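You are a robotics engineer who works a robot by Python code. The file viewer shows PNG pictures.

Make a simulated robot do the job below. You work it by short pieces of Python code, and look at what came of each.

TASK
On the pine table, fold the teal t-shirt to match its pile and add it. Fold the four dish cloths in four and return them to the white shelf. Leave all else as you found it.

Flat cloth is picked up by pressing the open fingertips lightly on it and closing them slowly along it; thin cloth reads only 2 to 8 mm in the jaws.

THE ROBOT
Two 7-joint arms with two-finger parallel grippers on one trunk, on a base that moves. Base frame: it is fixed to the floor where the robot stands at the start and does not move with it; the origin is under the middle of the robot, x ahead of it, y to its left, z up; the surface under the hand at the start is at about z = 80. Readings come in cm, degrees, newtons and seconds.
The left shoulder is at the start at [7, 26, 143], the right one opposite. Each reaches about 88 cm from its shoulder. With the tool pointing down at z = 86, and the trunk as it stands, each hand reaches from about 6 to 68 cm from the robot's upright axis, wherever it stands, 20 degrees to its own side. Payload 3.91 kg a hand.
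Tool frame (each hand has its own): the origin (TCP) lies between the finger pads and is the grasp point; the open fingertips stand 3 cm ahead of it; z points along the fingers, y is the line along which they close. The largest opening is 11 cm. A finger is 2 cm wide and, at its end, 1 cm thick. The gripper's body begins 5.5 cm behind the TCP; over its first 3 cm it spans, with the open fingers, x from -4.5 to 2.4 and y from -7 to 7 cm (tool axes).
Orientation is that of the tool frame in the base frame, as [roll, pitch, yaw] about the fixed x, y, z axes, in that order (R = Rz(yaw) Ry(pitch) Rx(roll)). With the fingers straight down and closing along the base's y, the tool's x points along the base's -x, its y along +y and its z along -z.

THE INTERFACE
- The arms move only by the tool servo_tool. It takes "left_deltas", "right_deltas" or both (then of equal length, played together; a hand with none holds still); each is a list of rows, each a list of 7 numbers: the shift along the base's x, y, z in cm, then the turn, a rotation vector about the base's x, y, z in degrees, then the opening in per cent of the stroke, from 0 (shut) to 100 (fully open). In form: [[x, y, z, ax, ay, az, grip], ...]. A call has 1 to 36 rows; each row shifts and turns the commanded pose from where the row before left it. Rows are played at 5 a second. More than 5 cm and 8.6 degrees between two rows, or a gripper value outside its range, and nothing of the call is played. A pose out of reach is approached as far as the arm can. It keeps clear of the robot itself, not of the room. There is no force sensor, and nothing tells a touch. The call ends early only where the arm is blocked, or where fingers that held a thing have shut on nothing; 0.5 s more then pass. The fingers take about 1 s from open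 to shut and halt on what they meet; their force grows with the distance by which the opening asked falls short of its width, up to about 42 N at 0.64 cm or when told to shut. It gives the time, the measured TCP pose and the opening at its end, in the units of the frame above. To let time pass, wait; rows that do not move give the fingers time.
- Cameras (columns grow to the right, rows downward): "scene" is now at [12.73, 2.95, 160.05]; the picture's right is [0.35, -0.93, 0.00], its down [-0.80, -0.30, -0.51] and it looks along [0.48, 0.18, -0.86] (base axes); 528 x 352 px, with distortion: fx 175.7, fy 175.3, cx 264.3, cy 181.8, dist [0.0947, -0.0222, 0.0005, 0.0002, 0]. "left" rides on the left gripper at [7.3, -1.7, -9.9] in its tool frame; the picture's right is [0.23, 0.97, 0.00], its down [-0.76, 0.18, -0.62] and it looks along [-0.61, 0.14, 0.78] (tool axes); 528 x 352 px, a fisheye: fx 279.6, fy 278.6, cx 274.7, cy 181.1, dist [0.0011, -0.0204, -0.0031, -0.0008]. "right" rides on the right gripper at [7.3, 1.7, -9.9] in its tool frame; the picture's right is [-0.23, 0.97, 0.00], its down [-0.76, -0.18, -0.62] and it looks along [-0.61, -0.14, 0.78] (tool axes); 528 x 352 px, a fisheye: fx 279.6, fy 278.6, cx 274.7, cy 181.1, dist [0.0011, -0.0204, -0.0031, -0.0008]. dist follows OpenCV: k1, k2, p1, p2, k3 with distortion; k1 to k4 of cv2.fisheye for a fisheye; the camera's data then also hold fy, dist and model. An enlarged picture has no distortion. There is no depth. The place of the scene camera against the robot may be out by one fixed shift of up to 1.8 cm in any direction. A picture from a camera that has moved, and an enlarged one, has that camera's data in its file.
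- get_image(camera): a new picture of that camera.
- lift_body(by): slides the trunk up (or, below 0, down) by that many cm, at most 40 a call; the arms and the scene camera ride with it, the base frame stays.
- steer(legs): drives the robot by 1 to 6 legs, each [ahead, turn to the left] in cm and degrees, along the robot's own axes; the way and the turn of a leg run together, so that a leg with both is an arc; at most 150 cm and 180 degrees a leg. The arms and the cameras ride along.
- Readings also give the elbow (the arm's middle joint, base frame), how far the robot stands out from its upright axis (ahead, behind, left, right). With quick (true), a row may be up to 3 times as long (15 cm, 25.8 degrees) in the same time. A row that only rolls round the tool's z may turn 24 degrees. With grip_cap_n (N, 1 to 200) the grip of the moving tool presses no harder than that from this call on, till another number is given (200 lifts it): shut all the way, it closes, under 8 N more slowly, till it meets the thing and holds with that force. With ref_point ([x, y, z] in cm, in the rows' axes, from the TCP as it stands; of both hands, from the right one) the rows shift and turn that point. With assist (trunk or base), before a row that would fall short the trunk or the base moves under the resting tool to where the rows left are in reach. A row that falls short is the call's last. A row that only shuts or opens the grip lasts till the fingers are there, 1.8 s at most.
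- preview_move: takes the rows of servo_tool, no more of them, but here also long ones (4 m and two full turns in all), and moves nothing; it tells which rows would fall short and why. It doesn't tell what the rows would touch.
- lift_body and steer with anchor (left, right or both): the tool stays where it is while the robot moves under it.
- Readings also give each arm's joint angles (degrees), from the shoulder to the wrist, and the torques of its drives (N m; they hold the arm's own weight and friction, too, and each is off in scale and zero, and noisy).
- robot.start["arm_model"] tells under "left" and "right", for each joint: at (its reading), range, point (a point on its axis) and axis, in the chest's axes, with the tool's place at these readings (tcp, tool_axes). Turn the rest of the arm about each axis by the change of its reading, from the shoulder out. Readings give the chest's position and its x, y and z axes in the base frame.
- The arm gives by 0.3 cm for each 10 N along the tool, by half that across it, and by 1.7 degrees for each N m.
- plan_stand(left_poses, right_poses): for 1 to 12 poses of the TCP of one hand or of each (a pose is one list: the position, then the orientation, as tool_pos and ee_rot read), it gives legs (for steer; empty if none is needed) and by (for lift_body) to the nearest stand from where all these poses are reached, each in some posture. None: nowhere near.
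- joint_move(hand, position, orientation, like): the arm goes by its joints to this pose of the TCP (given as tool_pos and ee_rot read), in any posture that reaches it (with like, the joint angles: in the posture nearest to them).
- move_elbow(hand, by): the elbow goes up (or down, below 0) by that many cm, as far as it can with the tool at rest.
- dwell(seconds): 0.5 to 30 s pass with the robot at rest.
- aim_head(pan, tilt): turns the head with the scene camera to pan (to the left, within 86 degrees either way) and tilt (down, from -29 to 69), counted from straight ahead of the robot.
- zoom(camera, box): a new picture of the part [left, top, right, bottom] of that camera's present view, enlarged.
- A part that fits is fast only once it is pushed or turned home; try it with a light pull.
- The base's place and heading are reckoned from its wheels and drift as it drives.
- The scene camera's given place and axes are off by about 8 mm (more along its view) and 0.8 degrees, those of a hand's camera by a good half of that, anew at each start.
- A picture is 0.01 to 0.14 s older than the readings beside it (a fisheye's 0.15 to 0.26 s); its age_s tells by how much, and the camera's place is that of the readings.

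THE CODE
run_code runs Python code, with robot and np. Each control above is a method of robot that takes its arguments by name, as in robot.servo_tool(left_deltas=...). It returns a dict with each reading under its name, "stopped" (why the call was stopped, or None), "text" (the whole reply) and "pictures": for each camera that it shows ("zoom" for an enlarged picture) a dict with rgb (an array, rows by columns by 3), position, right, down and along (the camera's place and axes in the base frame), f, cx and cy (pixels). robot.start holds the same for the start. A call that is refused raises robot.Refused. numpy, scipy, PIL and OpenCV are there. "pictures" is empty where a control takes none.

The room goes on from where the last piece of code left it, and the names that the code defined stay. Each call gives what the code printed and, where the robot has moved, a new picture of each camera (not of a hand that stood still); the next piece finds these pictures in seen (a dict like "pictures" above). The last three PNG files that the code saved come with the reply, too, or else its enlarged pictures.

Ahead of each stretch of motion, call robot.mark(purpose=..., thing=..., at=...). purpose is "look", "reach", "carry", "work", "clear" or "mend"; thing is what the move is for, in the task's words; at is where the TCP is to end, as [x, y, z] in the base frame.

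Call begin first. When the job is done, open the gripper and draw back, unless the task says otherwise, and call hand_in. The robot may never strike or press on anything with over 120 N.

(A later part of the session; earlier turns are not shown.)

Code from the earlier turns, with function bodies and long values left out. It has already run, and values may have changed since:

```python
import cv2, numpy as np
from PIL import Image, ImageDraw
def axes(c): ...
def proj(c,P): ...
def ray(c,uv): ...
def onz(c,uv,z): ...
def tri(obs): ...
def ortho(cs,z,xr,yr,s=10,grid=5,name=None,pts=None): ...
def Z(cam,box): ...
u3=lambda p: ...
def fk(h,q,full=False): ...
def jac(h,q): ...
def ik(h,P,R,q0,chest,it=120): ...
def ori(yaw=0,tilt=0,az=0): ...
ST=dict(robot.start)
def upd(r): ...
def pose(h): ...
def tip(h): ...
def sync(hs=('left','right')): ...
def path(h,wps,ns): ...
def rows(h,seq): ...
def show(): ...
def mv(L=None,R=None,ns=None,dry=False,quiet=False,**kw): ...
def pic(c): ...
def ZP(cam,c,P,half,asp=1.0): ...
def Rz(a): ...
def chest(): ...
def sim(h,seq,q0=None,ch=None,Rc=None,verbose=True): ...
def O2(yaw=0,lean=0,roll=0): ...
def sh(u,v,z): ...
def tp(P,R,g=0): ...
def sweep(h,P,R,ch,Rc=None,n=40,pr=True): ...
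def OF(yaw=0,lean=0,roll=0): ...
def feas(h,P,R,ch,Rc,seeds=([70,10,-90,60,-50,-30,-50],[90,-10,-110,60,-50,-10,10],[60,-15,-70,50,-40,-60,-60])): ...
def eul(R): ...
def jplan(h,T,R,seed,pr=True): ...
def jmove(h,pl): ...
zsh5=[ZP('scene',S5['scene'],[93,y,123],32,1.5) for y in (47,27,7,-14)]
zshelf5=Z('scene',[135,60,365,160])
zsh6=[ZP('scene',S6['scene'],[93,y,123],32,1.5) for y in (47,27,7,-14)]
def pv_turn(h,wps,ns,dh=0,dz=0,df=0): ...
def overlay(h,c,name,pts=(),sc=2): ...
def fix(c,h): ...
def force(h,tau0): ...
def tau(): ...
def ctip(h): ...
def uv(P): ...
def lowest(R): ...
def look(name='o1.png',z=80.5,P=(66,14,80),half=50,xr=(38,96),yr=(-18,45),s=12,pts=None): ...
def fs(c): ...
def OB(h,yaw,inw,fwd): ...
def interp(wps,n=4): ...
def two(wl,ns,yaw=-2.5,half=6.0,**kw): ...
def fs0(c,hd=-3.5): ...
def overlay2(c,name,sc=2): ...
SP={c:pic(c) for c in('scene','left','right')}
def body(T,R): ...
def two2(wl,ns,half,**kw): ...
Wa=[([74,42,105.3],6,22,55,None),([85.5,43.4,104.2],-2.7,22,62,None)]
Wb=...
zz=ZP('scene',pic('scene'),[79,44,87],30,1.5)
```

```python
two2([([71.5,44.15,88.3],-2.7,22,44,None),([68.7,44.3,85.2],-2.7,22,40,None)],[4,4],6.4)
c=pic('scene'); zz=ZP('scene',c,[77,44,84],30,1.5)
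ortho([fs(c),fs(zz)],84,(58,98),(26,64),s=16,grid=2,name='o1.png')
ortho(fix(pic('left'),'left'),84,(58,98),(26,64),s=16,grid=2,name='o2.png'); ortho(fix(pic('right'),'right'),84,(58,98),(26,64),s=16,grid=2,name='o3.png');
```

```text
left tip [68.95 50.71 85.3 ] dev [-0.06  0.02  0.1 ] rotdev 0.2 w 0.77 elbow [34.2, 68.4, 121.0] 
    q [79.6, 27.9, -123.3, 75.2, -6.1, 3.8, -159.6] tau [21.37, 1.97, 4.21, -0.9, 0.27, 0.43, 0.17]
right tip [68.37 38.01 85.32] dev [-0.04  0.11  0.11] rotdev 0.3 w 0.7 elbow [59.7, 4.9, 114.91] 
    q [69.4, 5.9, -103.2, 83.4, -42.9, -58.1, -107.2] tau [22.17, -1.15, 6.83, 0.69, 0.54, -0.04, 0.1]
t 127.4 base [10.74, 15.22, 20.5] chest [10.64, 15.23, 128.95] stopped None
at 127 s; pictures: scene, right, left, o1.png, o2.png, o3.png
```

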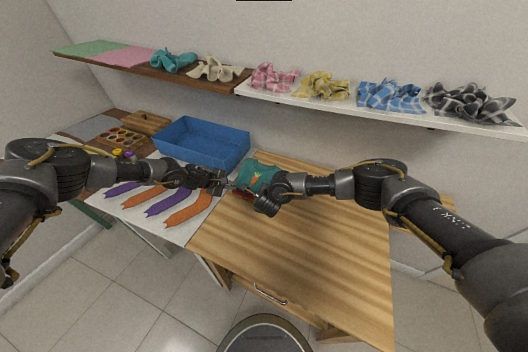

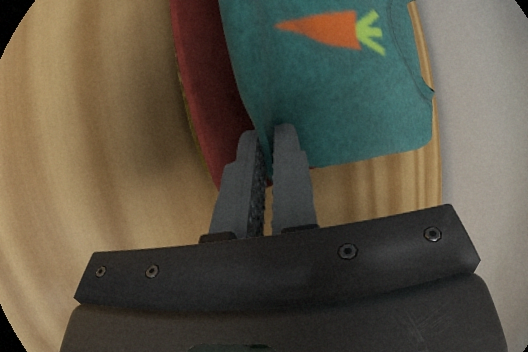

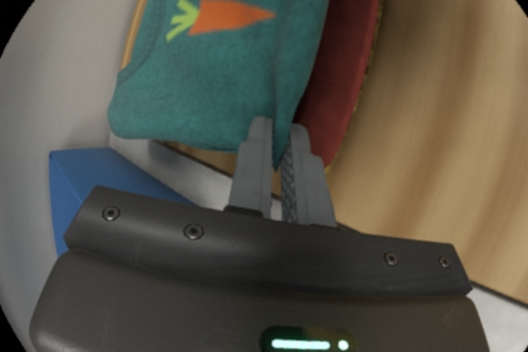

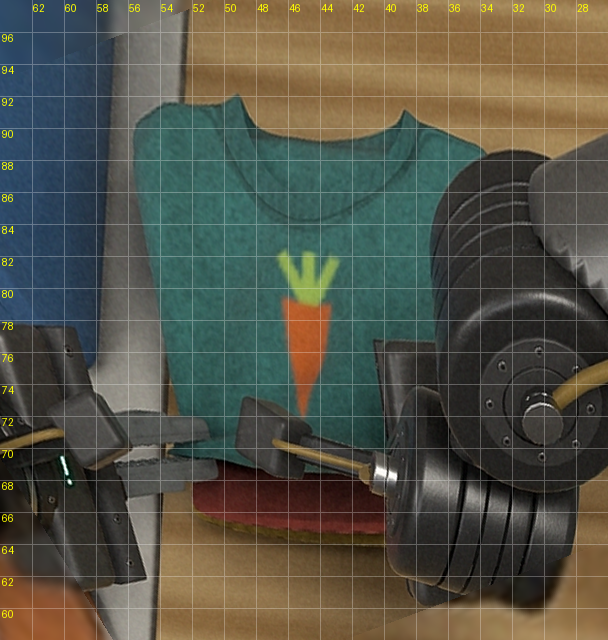

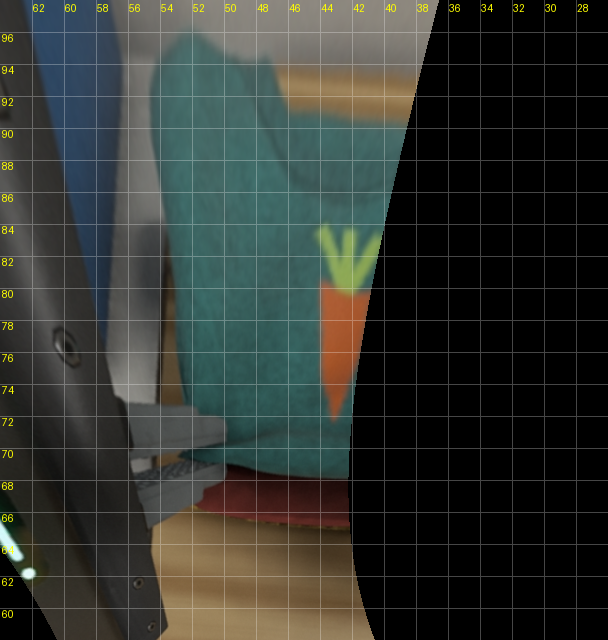

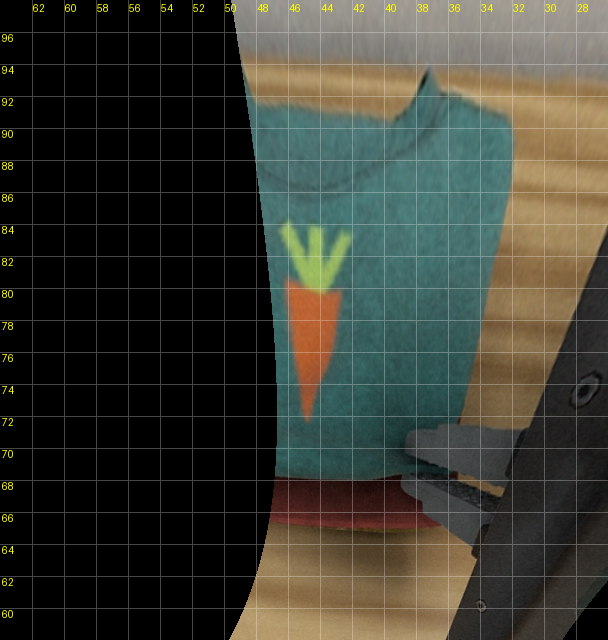

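```python
two2([([67.6,44.35,84.7],-2.7,22,40,None)],[3],6.4,quiet=True)
robot.mark(purpose='clear',thing='teal t-shirt',at=[62,56,94])
two2([([67.3,44.35,85.3],-2.7,22,36,2.6)],[3],6.5,quiet=True)
two2([([64.3,44.5,86.3],-2.7,23,34,2.8)],[3],8.0,quiet=True)
mv(L=[([66,57,93],OB('left',-2.7,20,25),3)],R=[([66,27,93],OB('right',-2.7,25,20),3)],ns=[5])
c=pic('scene'); zz=ZP('scene',c,[77,44,84],26,1.5)
ortho([fs(c),fs(zz)],85,(58,98),(26,64),s=16,grid=2,name='o1.png')
Image.fromarray(zz['rgb']).resize((1056,708),Image.BICUBIC).save('o2.png')
```

```text
left tip [65.93 57.19 92.98] dev [-0.07  0.19 -0.02] rotdev 0.1 w 2.9 elbow [33.5, 70.2, 129.8] 
    q [94.5, 31.1, -125.9, 77.5, -26.0, 17.4, -151.7] tau [24.02, 0.37, 6.03, -2.05, 0.74, 0.27, 0.14]
right tip [65.97 27.1  93.03] dev [-0.02  0.1   0.04] rotdev 0.3 w 2.85 elbow [62.9, -8.1, 118.7] 
    q [72.7, 26.7, -85.4, 108.3, -66.7, -38.4, -91.4] tau [24.6, 0.6, 8.09, 0.71, 0.69, -0.27, 0.04]
t 132.6 base [10.74, 15.22, 20.5] chest [10.68, 15.35, 128.94] stopped None
at 133 s; pictures: scene, right, left, o1.png, o2.png
```

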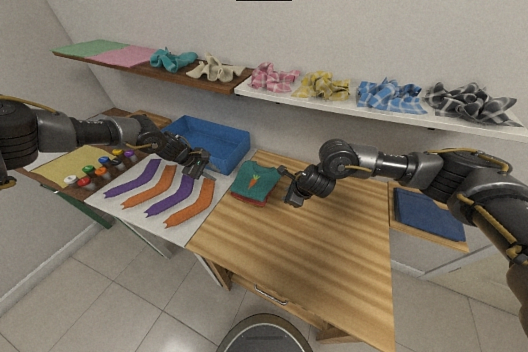

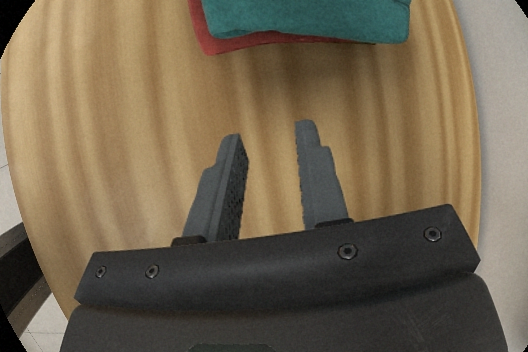

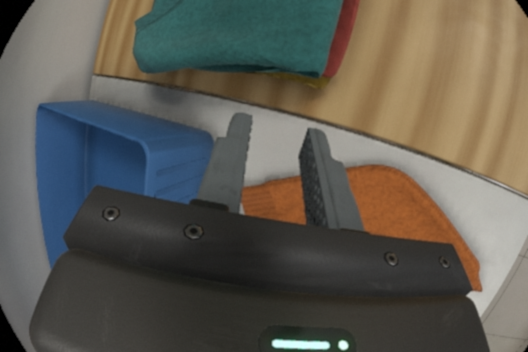

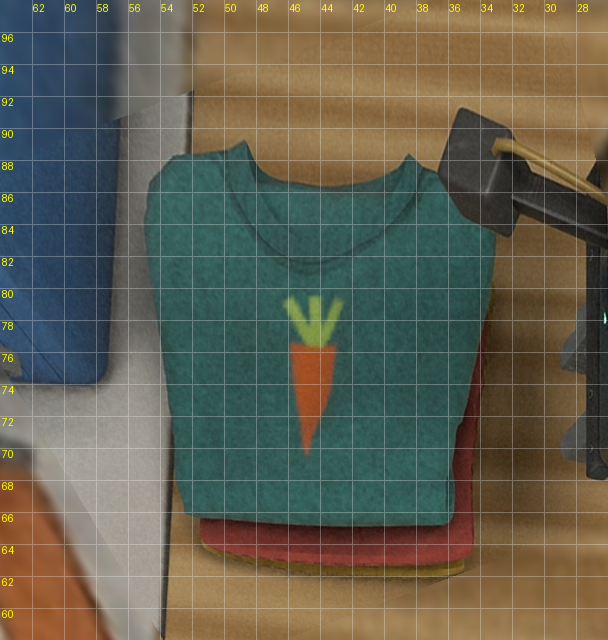

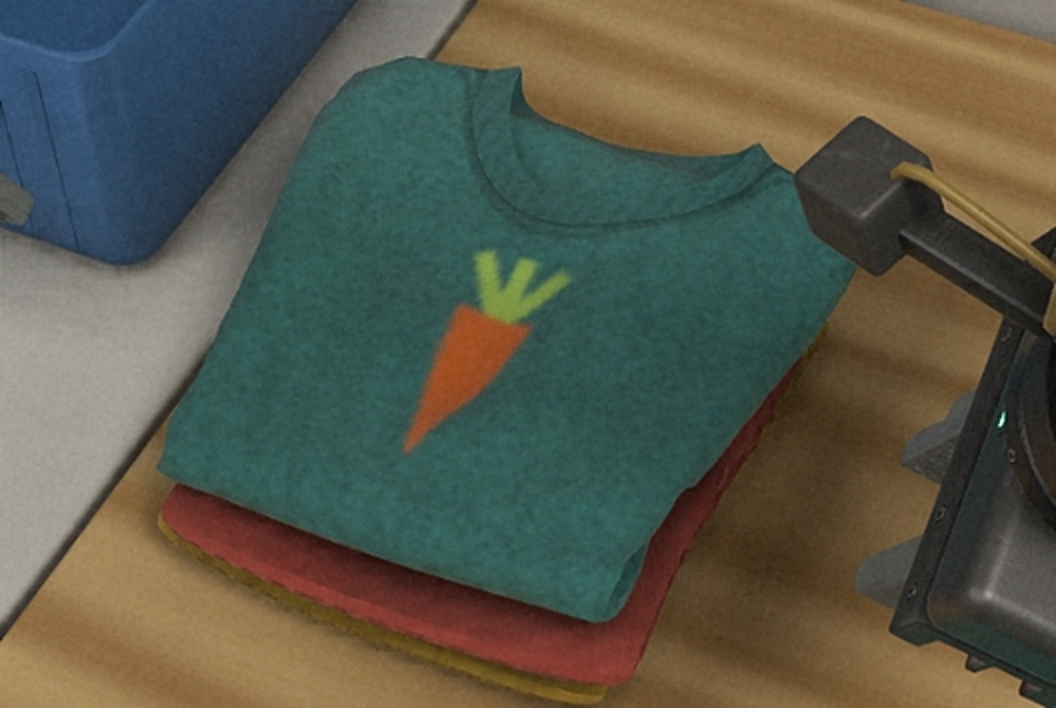

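```python
zr9=fix(Z('right',[180,0,430,90]),'right'); zl9=fix(Z('left',[120,0,370,110]),'left')
Image.fromarray(zr9['rgb']).resize((zr9['rgb'].shape[1]*2,zr9['rgb'].shape[0]*2),Image.BICUBIC).save('o1.png')
Image.fromarray(zl9['rgb']).resize((zl9['rgb'].shape[1]*2,zl9['rgb'].shape[0]*2),Image.BICUBIC).save('o2.png')
zs9=fs(zz)
```

```text
at 133 s; pictures: o1.png, o2.png
```

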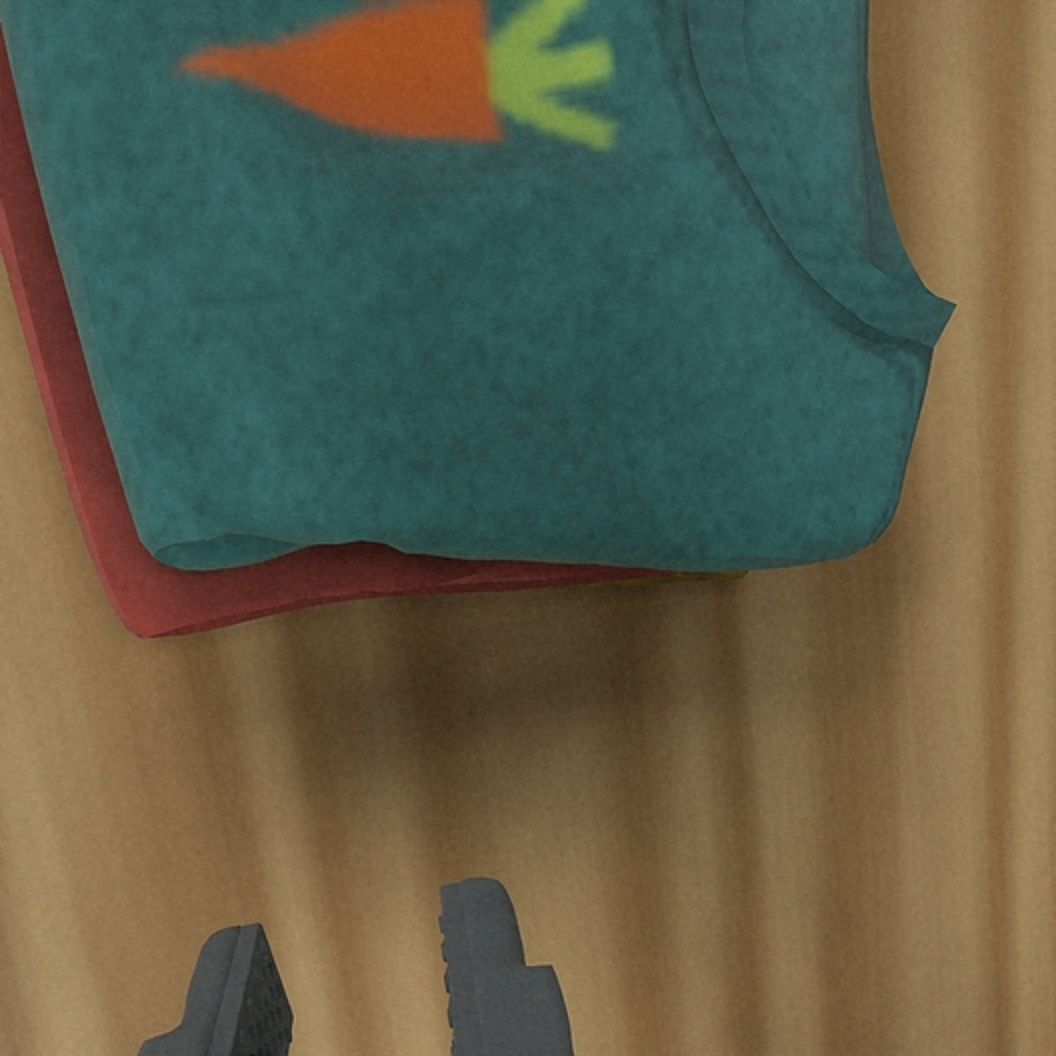

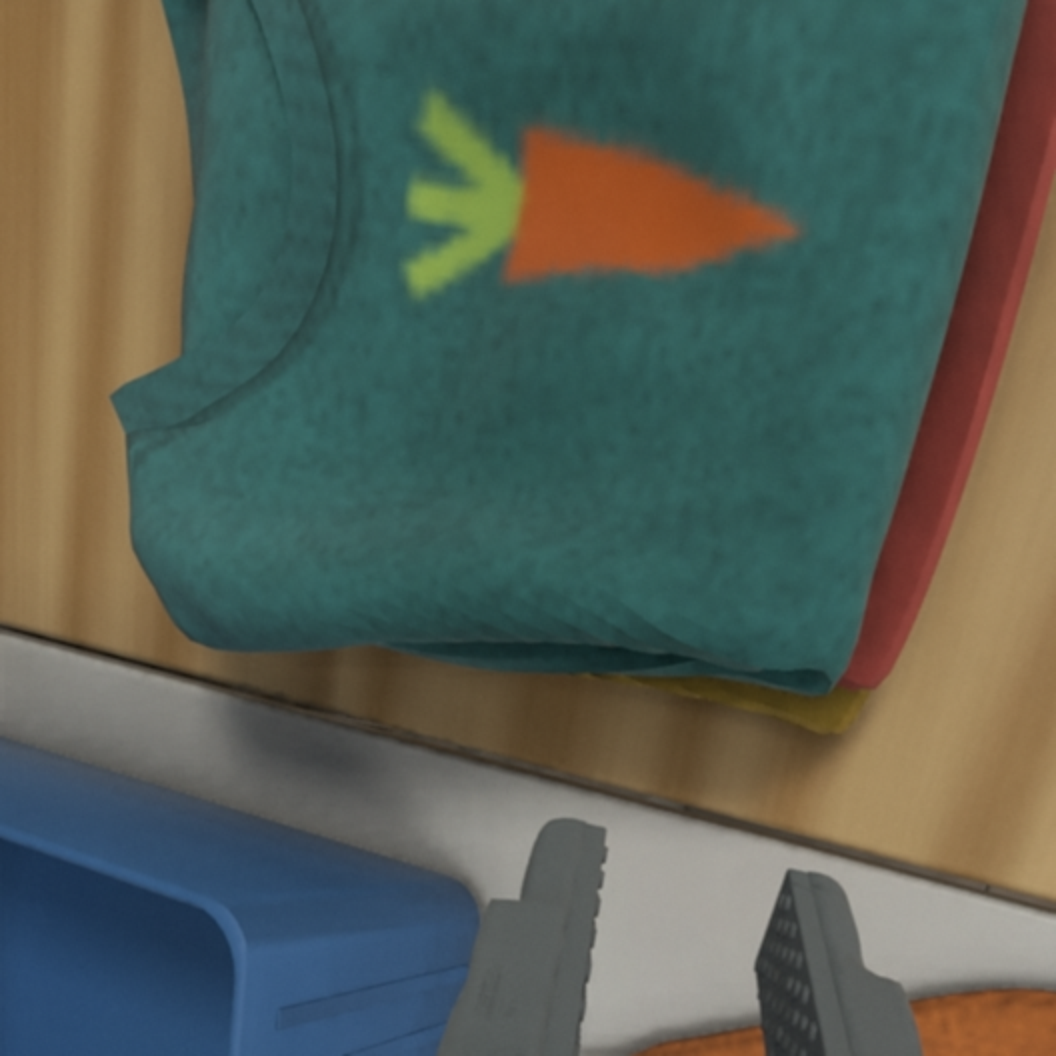

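```python
h2=lambda p:(np.array(p,float)+0.5)/2-0.5
def T3(s=None,l=None,r=None):
    o=[(c,h2(p)) for c,p in((zs9,s),(zl9,l),(zr9,r)) if p is not None]; return tri(o)
print('carrot tip',T3((405,453),(803,231),(178,65)))
print('carrot top R',T3((531,324),(527,127),(502,141)))
print('collar L',T3((519,66),(111,396)))
print('collar R',T3((759,143),None,(956,304)))
print('shoulder L',T3((350,78),(195,641)))
print('shoulder R',T3((852,272),None,(870,548)))
print('near L',T3((160,470),(840,682)))
print('near R',T3((608,620),None,(158,560)))
print('red near R',T3((628,680),None,(140,636)))
print('red near L',T3((162,520),(875,686)))
print(onz(zl9,h2([[200,645],[300,649],[520,673]]),85),onz(zr9,h2([[860,552],[780,568],[600,562],[400,548]]),84.5))
```

```text
carrot tip (array([68.41, 44.42, 86.19]), [0.21, 0.22, 0.02])
carrot top R (array([75.06, 42.56, 86.27]), [0.33, 0.27, 0.06])
collar L (array([87.72, 48.13, 86.02]), [0.35, 0.35])
collar R (array([87.52, 38.33, 85.58]), [0.21, 0.21])
shoulder L (array([84.91, 54.09, 85.79]), [0.41, 0.41])
shoulder R (array([ 53.01,  26.36, 117.23]), [0.41, 0.41])
near L (array([65.98, 52.51, 84.71]), [0.14, 0.14])
near R (array([65.4 , 36.01, 85.15]), [0.15, 0.15])
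red near R (array([64.69, 35.08, 83.22]), [0.16, 0.16])
red near L (array([65.38, 52.33, 82.84]), [0.04, 0.04])
[[84.98 54.11 85.  ]
 [81.3  53.78 85.  ]
 [74.17 53.5  85.  ]] [[84.45 33.25 84.5 ]
 [81.84 33.3  84.5 ]
 [76.56 34.39 84.5 ]
 [71.32 35.63 84.5 ]]
at 133 s; pictures: none, as the robot has not moved
```

```python
c=pic('scene'); zpk=ZP('scene',c,[92,45,124],24,1.5); zyl=ZP('scene',c,[92,25,124],24,1.5)
def up2(c): return np.array(Image.fromarray(c['rgb']).resize((c['rgb'].shape[1]*2,c['rgb'].shape[0]*2),Image.BICUBIC))
Image.fromarray(np.vstack([up2(zsh5[0]),up2(zsh6[0])])).save('o1.png')
Image.fromarray(np.vstack([up2(zpk),up2(zyl)])).save('o2.png')
ortho([fs0(zshelf5)]+[fs0(z) for z in zsh5],122,(76,108),(-30,60),s=14,grid=5,name='o3.png');
```

```text
at 133 s; pictures: o1.png, o2.png, o3.png
```

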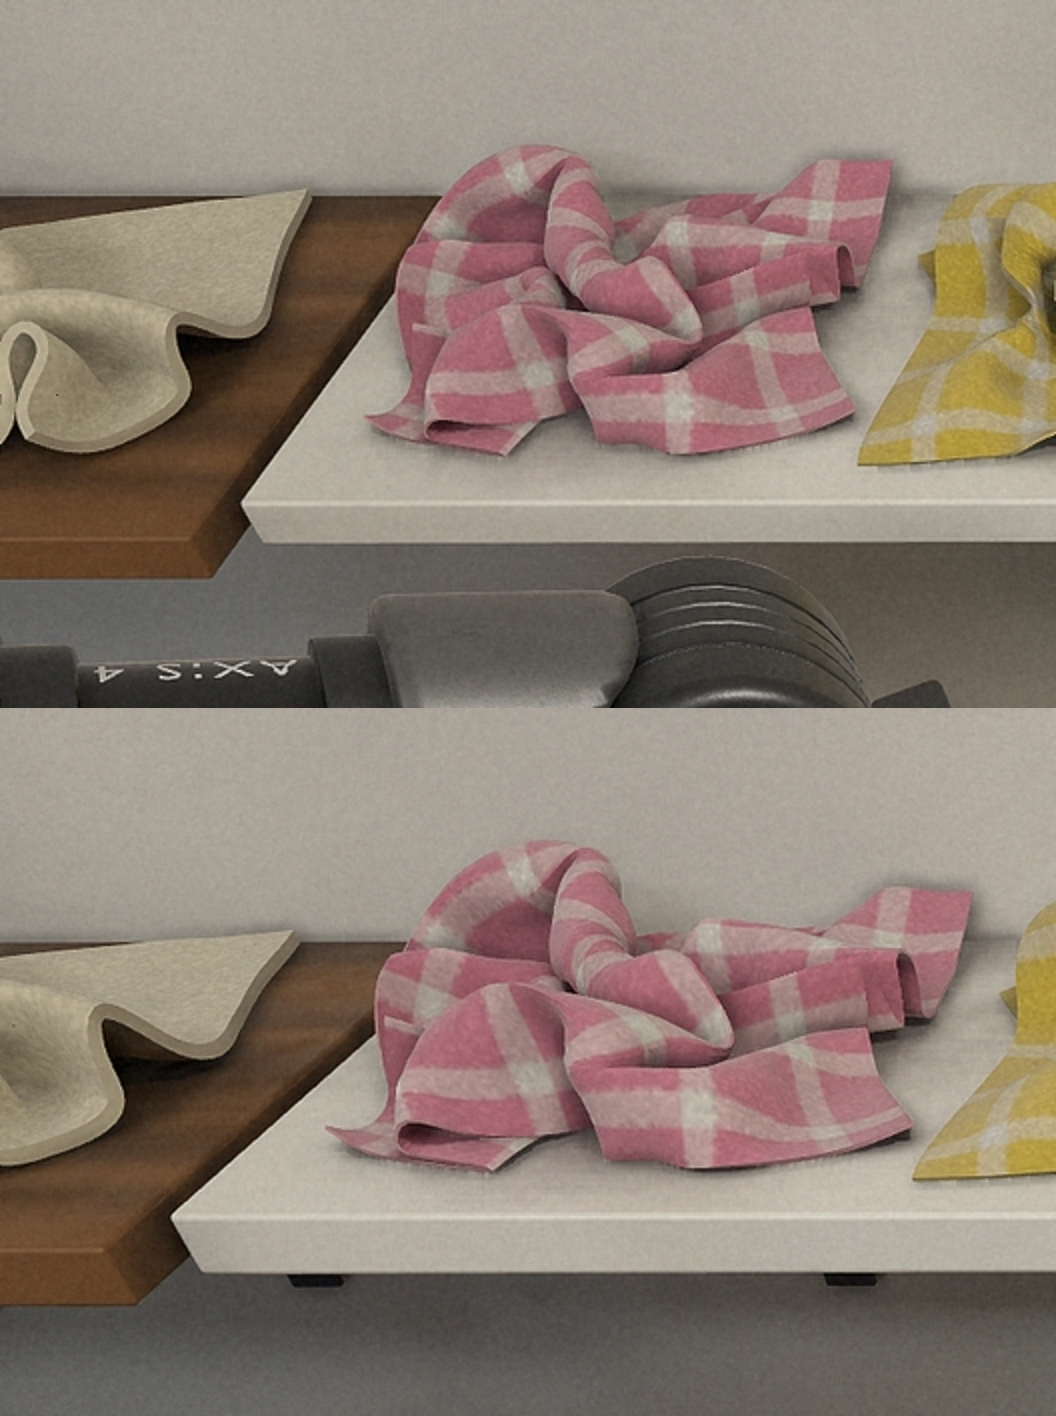

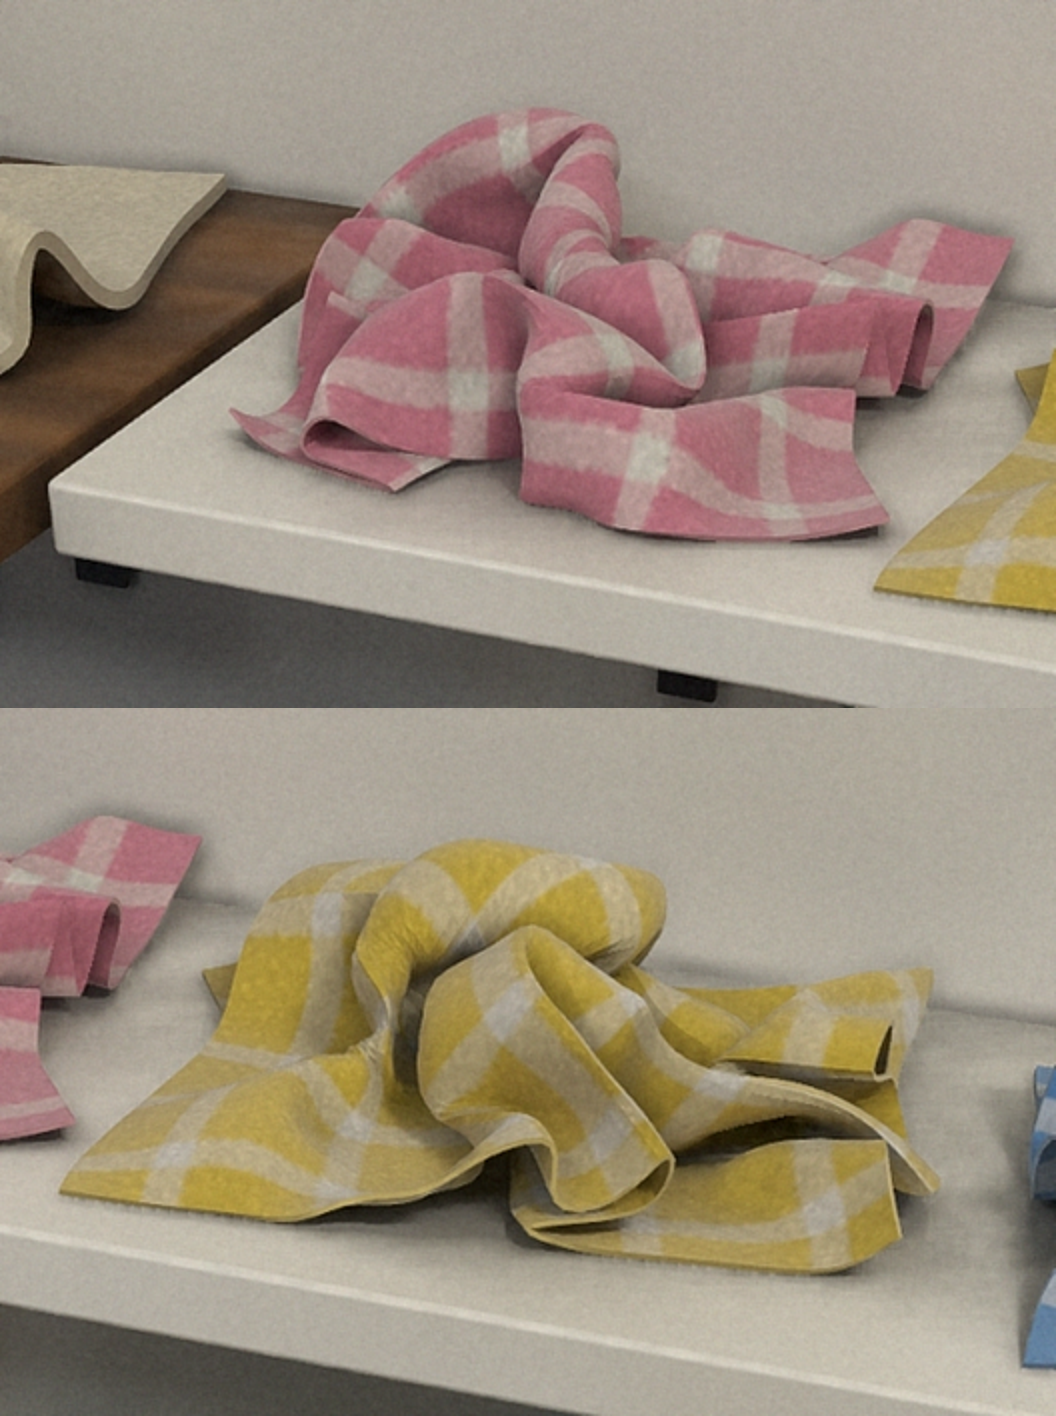

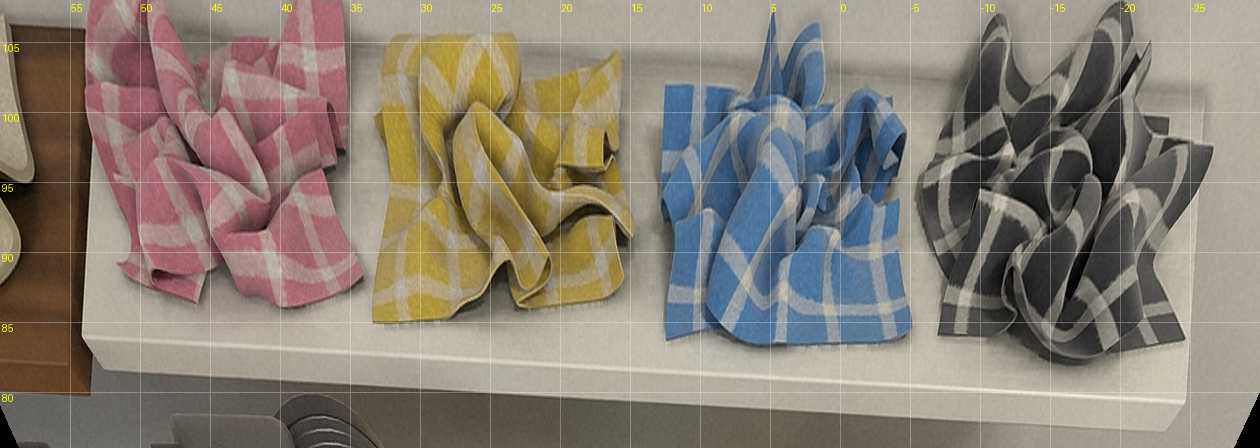

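```python
f5=[fs0(z) for z in zsh5]; f6=[fs0(z) for z in zsh6]
print('pink FL',tri([(f5[0],h2((366,416))),(f6[0],h2((326,1129-708))),(fs(zpk),h2((230,408)))]))
print('pink kink',tri([(f5[0],h2((508,455))),(f6[0],h2((492,1170-708))),(fs(zpk),h2((393,490)))]))
print('pink loop',tri([(f5[0],h2((425,432))),(f6[0],h2((396,1137-708))),(fs(zpk),h2((302,440)))]))
print('pink FR',tri([(f5[0],h2((855,414))),(f6[0],h2((913,1133-708))),(fs(zpk),h2((888,521)))]))
print('pink R ridge',tri([(f5[0],h2((812,307))),(f6[0],h2((869,1028-708))),(fs(zpk),h2((856,390)))]))
print('yel FL',tri([(f5[0],h2((858,463))),(f6[0],h2((913,1178-708))),(fs(zpk),h2((875,587)))]))
for nm,PL,PR in [('pink',(89.5,50),(89,36)),('yellow',(86.7,31.5),(88.5,17.5)),('blue',(85.5,10.8),(85.7,-3.2)),('black',(85.7,-8.6),(85.2,-22.5))]:
    for hd in (18,12,6,0,-6,-12,-18,-24):
        o=[]
        for ln in (30,38,45):
            for yl,yr in((-20,30),(-30,30)):
                eL,qL=feas('left',*tp([*PL,122.5],OF(hd*.6+yl,ln))[:2],[10.7,15.3,142.9],Rz(hd)); eR,qR=feas('right',*tp([*PR,122.5],OF(hd*.6+yr,ln))[:2],[10.7,15.3,142.9],Rz(hd))
                o.append(max(eL,eR))
        if min(o)<0.1: print(nm,hd,np.array(o).round(1))
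```

```text
pink FL (array([ 87.7 ,  50.75, 122.87]), [0.05, 0.14, 0.12])
pink kink (array([ 85.84,  45.57, 122.29]), [0.04, 0.11, 0.08])
pink loop (array([ 86.34,  48.18, 123.01]), [0.08, 0.04, 0.12])
pink FR (array([ 87.07,  33.58, 122.66]), [0.08, 0.2, 0.18])
pink R ridge (array([ 93.89,  36.2 , 123.08]), [0.05, 0.09, 0.09])
yel FL (array([ 84.56,  33.16, 122.29]), [0.08, 0.11, 0.12])
pink 18 [1.6 2.3 0.  0.  0.  0. ]
pink 12 [0.  0.1 0.  0.  0.  0. ]
pink 6 [3.9 3.9 1.1 1.1 0.  0. ]
yellow 18 [0. 0. 0. 0. 0. 0.]
yellow 12 [0. 0. 0. 0. 0. 0.]
yellow 6 [0. 0. 0. 0. 0. 0.]
yellow 0 [0. 0. 0. 0. 0. 0.]
yellow -6 [0.4 0.4 0.  0.  0.  0. ]
yellow -12 [4.9 4.9 1.9 1.9 0.  0. ]
blue 12 [4.5 3.9 1.9 1.2 0.  0. ]
blue 6 [0.4 0.  0.  0.  0.  0. ]
blue 0 [0. 0. 0. 0. 0. 0.]
blue -6 [0. 0. 0. 0. 0. 0.]
blue -12 [0. 0. 0. 0. 0. 0.]
blue -18 [0. 0. 0. 0. 0. 0.]
blue -24 [1.9 1.9 0.  0.  0.  0. ]
black -6 [4.9 4.7 2.1 1.4 0.1 0. ]
black -12 [0.1 0.  0.  0.  0.  0. ]
black -18 [0. 0. 0. 0. 0. 0.]
black -24 [1.3 1.3 0.  0.  0.  0. ]
at 133 s; pictures: none, as the robot has not moved
```

```python
robot.mark(purpose='reach',thing='pink dish cloth',at=[82,51,132])
upd(robot.lift_body(by=14)); upd(robot.steer(legs=[[0,-7.5]])); sync(); show()
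Lw=[([70,52,124],OF(-50,32,8),4),([84,49.5,130],OF(-15,38),4)]
Rw=[([68,27,124],OF(60,32,-8),4),([84,33.5,130],OF(35,38),4)]
sq=mv(L=Lw,R=Rw,ns=[8,8],dry=True)
for h in sq:
    for (q,e,el,w),s in list(zip(sim(h,sq[h]),sq[h]))[3::3]: print(h,q.round(0),'%.1f'%e,el.round(0),w.round(0),(s[0]+3*s[1][:,2]).round(0))
```

```text
left tip [ 70.79  49.62 107.  ] dev [0. 0. 0.] rotdev 0.0 w 2.9 elbow [40.5, 66.7, 144.0] 
    q [95.1, 30.9, -127.1, 77.9, -24.9, 17.5, -150.9] tau [24.88, 0.3, 5.59, -2.26, 0.67, 0.31, 0.08]
right tip [ 66.98  19.86 106.99] dev [0. 0. 0.] rotdev 0.0 w 2.85 elbow [59.4, -14.7, 132.4] 
    q [72.1, 26.7, -84.5, 108.3, -67.4, -38.7, -91.6] tau [23.99, 0.63, 8.9, 1.01, 0.73, -0.35, 0.05]
t 136.7 base [11.23, 15.12, 13.3] chest [10.63, 15.35, 142.88] stopped None
rows 16 max step 3.0 cm 6.4 deg every row is in reach
left [ 104.   38. -120.   87.  -36.   15. -125.] 0.0 [ 37.  70. 149.] [ 62.  60. 136.] [ 70.  51. 117.]
left [ 109.   40. -115.   90.  -43.   14. -105.] 0.0 [ 35.  70. 152.] [ 61.  60. 141.] [ 70.  52. 123.]
left [ 111.   39. -112.   91.  -46.   10.  -88.] 0.0 [ 35.  70. 153.] [ 61.  58. 144.] [ 71.  52. 126.]
left [ 111.   32. -110.   81.  -48.    9.  -77.] 0.0 [ 38.  67. 154.] [ 64.  56. 147.] [ 76.  51. 129.]
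left [ 108.   20. -109.   61.  -49.   10.  -69.] 0.0 [ 43.  60. 153.] [ 71.  53. 147.] [ 84.  50. 130.]
right [ 83.  21. -79. 109. -80. -29. -68.] 0.0 [ 61. -10. 139.] [ 59.  15. 136.] [ 67.  24. 117.]
right [ 90.  17. -77. 105. -82. -23. -58.] 0.0 [ 61.  -8. 143.] [ 60.  17. 141.] [ 68.  26. 123.]
right [ 94.  14. -77.  99. -82. -22. -51.] 0.0 [ 61.  -6. 146.] [ 61.  20. 144.] [ 70.  29. 126.]
right [ 96.   9. -77.  82. -78. -22. -54.] 0.0 [ 61.  -3. 147.] [ 66.  23. 147.] [ 76.  31. 129.]
right [ 98.   1. -79.  54. -69. -19. -64.] 0.0 [ 59.   2. 149.] [ 73.  26. 147.] [ 84.  34. 130.]
at 137 s; pictures: scene, right, left
```

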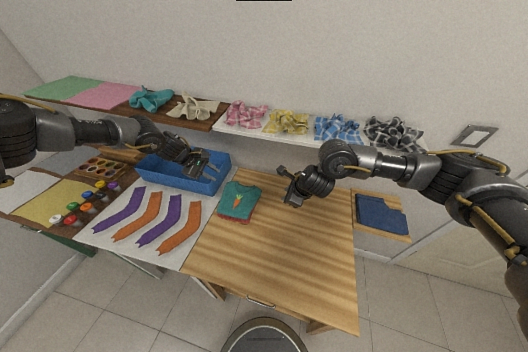

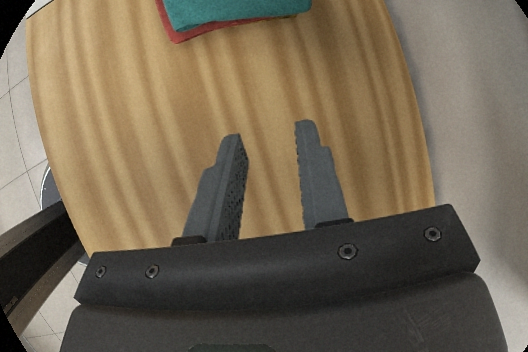

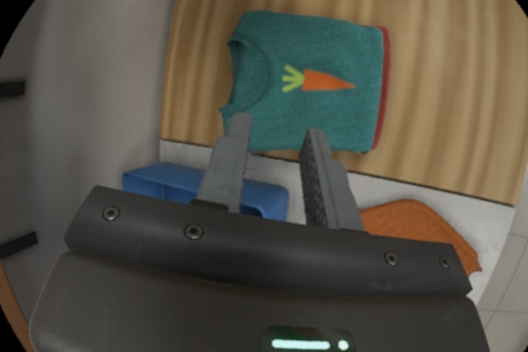

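```python
zpile=Z('left',[200,0,410,170])
mv(L=Lw,R=Rw,ns=[8,8])
cL=fix(pic('left'),'left'); cR=fix(pic('right'),'right')
zL=fix(Z('left',[160,0,420,230]),'left'); zR=fix(Z('right',[140,0,400,230]),'right')
ortho([cL,zL],122.5,(80,100),(38,60),s=32,grid=2,name='o1.png'); ortho([cR,zR],122.5,(80,100),(24,46),s=32,grid=2,name='o2.png');
ortho(fix(zpile,'left'),85,(60,94),(28,60),s=16,grid=2,name='o3.png');
```

```text
left tip [ 84.    49.45 130.01] dev [ 0.   -0.04  0.01] rotdev 0.3 w 4.1 elbow [43.4, 60.2, 152.9] 
    q [107.3, 20.1, -108.0, 60.9, -49.8, 9.5, -69.9] tau [26.71, -0.08, 5.81, -2.09, 0.86, -0.16, 0.05]
right tip [ 83.96  33.39 130.08] dev [-0.05 -0.11  0.08] rotdev 0.2 w 4.03 elbow [59.0, 1.8, 151.4] 
    q [103.0, 1.8, -93.5, 57.6, -62.9, -9.1, -55.8] tau [29.88, 2.32, 7.13, -1.8, 1.03, -0.31, 0.05]
t 140.7 base [11.23, 15.12, 13.3] chest [10.63, 15.26, 142.98] stopped None
at 141 s; pictures: scene, right, left, o1.png, o2.png, o3.png
```

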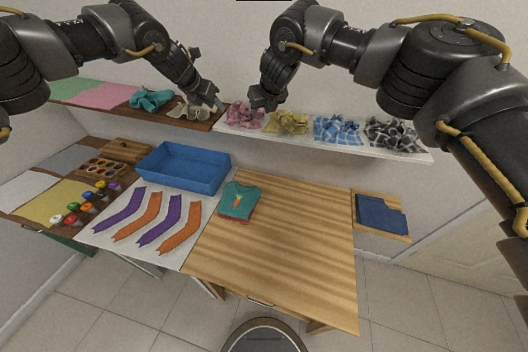

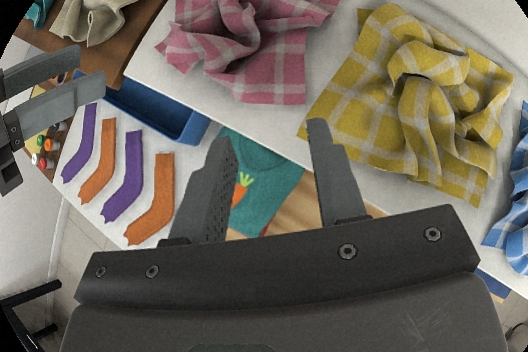

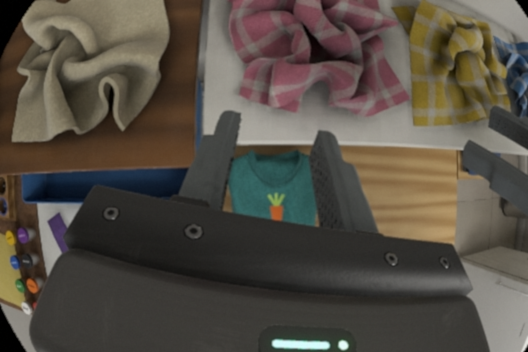

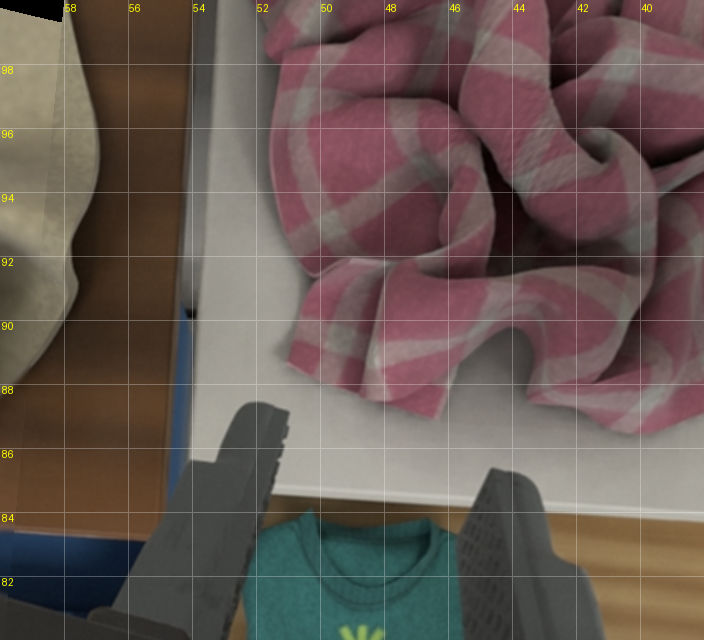

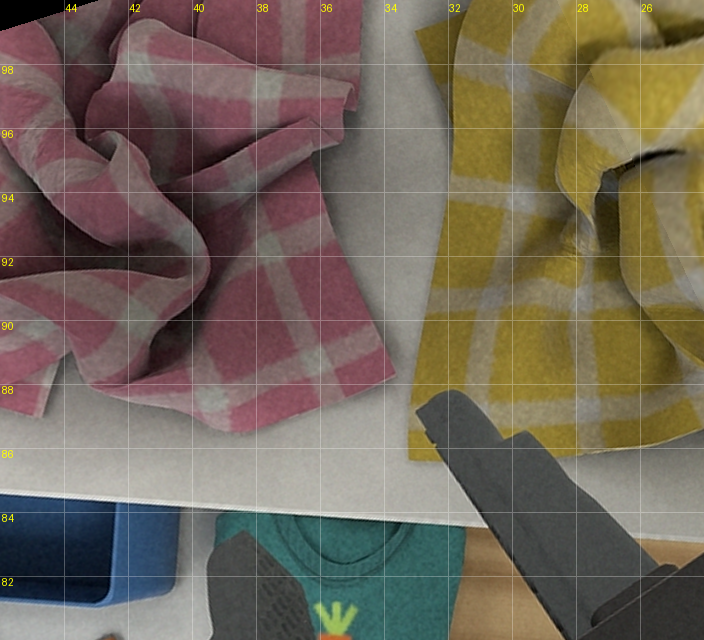

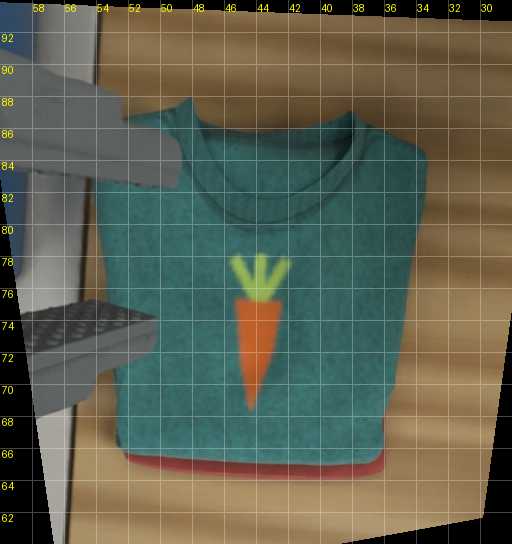

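```python
zA=fix(Z('left',[230,45,320,125]),'left'); zB=fix(Z('right',[145,15,235,90]),'right')
zC=ZP('scene',pic('scene'),[88,48,123],10,1.5)
def toz(c,P,z): return proj(c,[P[0],P[1],z])
def tri2(PL,PR,z=122.5): return tri([(zL,toz(zL,PL,z)),(zR,toz(zR,PR,z))])
print('B',tri2((86.95,46.4),(86.95,44.8)))
print('FR',tri([(cL,(409,99)),(cR,(304,104))])); print('yFL',tri([(cL,(412,126)),(cR,(297,135))]))
```

```text
B (array([ 87.29,  45.96, 120.7 ]), [0.05, 0.05])
FR (array([ 88.63,  33.92, 121.12]), [0.02, 0.02])
yFL (array([ 85.93,  33.44, 120.36]), [0.03, 0.03])
at 141 s; pictures: 301_zoom.png, 302_zoom.png, 304_zoom.png
```

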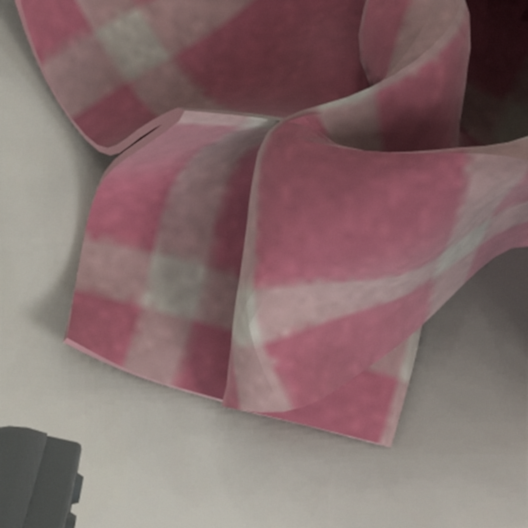

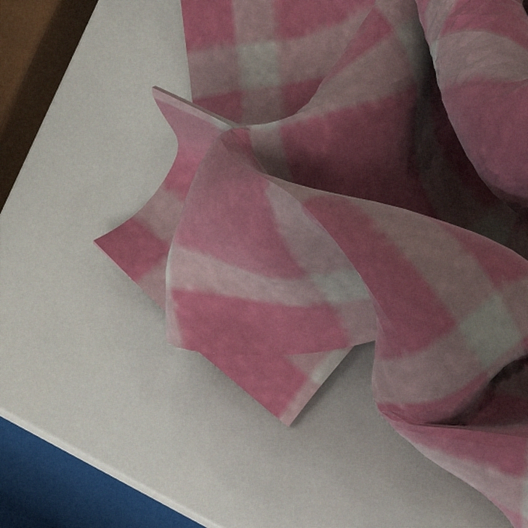

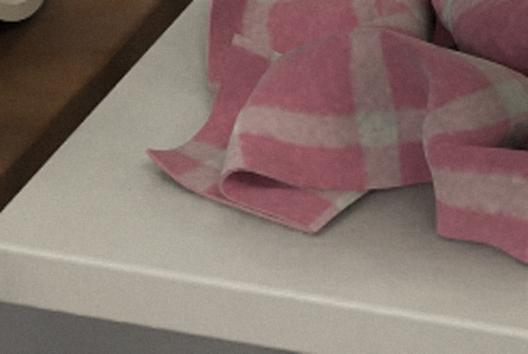

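```python
for nm,a,b in [('A',(66,341),(94,241)),('loop',(226,402),(170,345)),('crease',(180,110),(153,88)),('B',(392,445),(289,426))]:
    print(nm,tri([(zA,a),(zB,b)]))
SC=np.array([0,-0.45,-1.4])
print('scene A',tri([(zA,(66,341)),(zB,(94,241)),(fs(zC),(147,151))]),'B',tri([(zA,(392,445)),(zB,(289,426)),(fs(zC),(316,234))]))
zc2=ZP('scene',pic('scene'),[85,42,128],24,1.5); overlay2(fs(zc2),'o1.png')
print(onz(zL,toz(zL,(84.6,50.5),122.5),120.4),onz(zR,toz(zR,(83.6,32),122.5),120.4))
print('front edge pts',onz(zR,np.array([toz(zR,(86.5,38.6),122.5),toz(zR,(88.3,33.7),122.5),toz(zR,(94.7,36.2),122.5),toz(zR,(90,32.9),122.5)]),120.8))
```

```text
A (array([ 89.01,  50.98, 121.31]), [0.02, 0.02])
loop (array([ 87.82,  48.57, 121.3 ]), [0.12, 0.12])
crease (array([ 91.52,  49.18, 123.43]), [0.02, 0.02])
B (array([ 87.25,  45.82, 120.72]), [0.01, 0.01])
scene A (array([ 88.97,  51.03, 121.46]), [0.05, 0.13, 0.17]) B (array([ 87.22,  45.88, 120.82]), [0.04, 0.11, 0.15])
[[ 84.83  50.38 120.4 ]] [[ 83.63  32.13 120.4 ]]
front edge pts [[ 86.74  39.21 120.8 ]
 [ 88.68  33.94 120.8 ]
 [ 95.57  36.63 120.8 ]
 [ 90.51  33.07 120.8 ]]
at 141 s; pictures: o1.png
```

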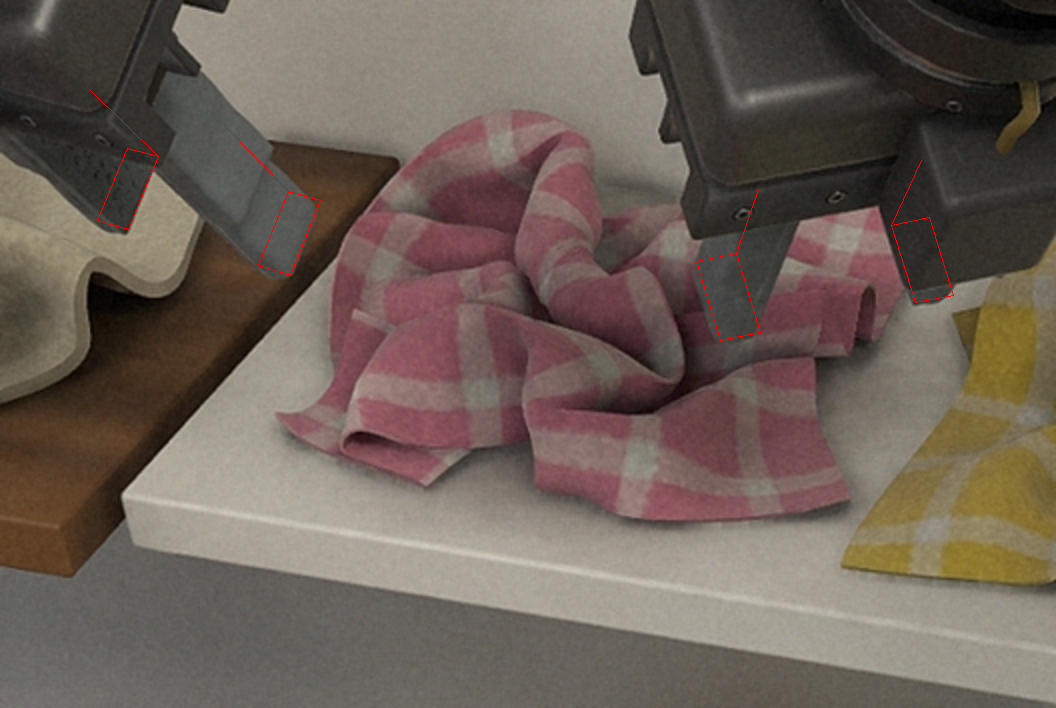

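```python
def tipfor(c,yaw,lean,z):
    a=np.radians(yaw); l=np.radians(lean); return np.array([c[0]+np.cos(l)*np.cos(a),c[1]+np.cos(l)*np.sin(a),z+np.sin(l)])
def marks(h,z):
    p,R=pose(h); w=ST[h+'_width']/2
    Q=np.array([[-1,s*y,3] for s in(-1,1) for y in(w,w+1)])@R.T+p; Q[:,2]=z; return Q
GL=dict(c=(89.83,50.7),yaw=-19,w=2.4); GR=dict(c=(88.95,35.8),yaw=27,w=2.7)
robot.mark(purpose='reach',thing='pink dish cloth',at=[88.8,51,123.2])
mv(L=[(tipfor(GL['c'],GL['yaw'],38,122.6),OF(GL['yaw'],38),GL['w'])],R=[(tipfor(GR['c'],GR['yaw'],38,122.6),OF(GR['yaw'],38),GR['w'])],ns=[7])
def near(zs=121,rad=7):
    out=[]
    for h in('left','right'):
        c=fix(pic(h),h); zq=fix(Z(h,[195,65,365,235]),h); t=tip(h)
        ortho([c,zq],zs,(t[0]-rad,t[0]+rad),(t[1]-rad,t[1]+rad),s=int(260/rad),grid=2,name='t.png',pts=marks(h,zs)); out.append(np.array(Image.open('t.png')))
    n=min(o.shape[0] for o in out); Image.fromarray(np.hstack([o[:n] for o in out])).save('t.png')
near(121)
```

```text
left tip [ 90.64  50.35 123.25] dev [ 0.07 -0.08  0.04] rotdev 0.3 w 2.38 elbow [48.8, 49.2, 144.8] 
    q [95.8, 1.3, -125.7, 17.2, -37.2, 37.0, -77.1] tau [29.34, 0.48, 2.31, -4.28, 0.73, -0.09, 0.1]
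right tip [ 89.66  36.08 123.25] dev [ 0.   -0.08  0.03] rotdev 0.2 w 2.85 elbow [53.8, 14.2, 145.0] 
    q [96.0, -19.4, -117.8, 14.4, -51.4, 12.9, -57.0] tau [30.22, 1.38, 1.3, -3.55, 1.03, -0.35, -0.02]
t 142.8 base [11.23, 15.12, 13.3] chest [10.66, 15.24, 142.82] stopped None
at 143 s; pictures: scene, right, left, t.png
```

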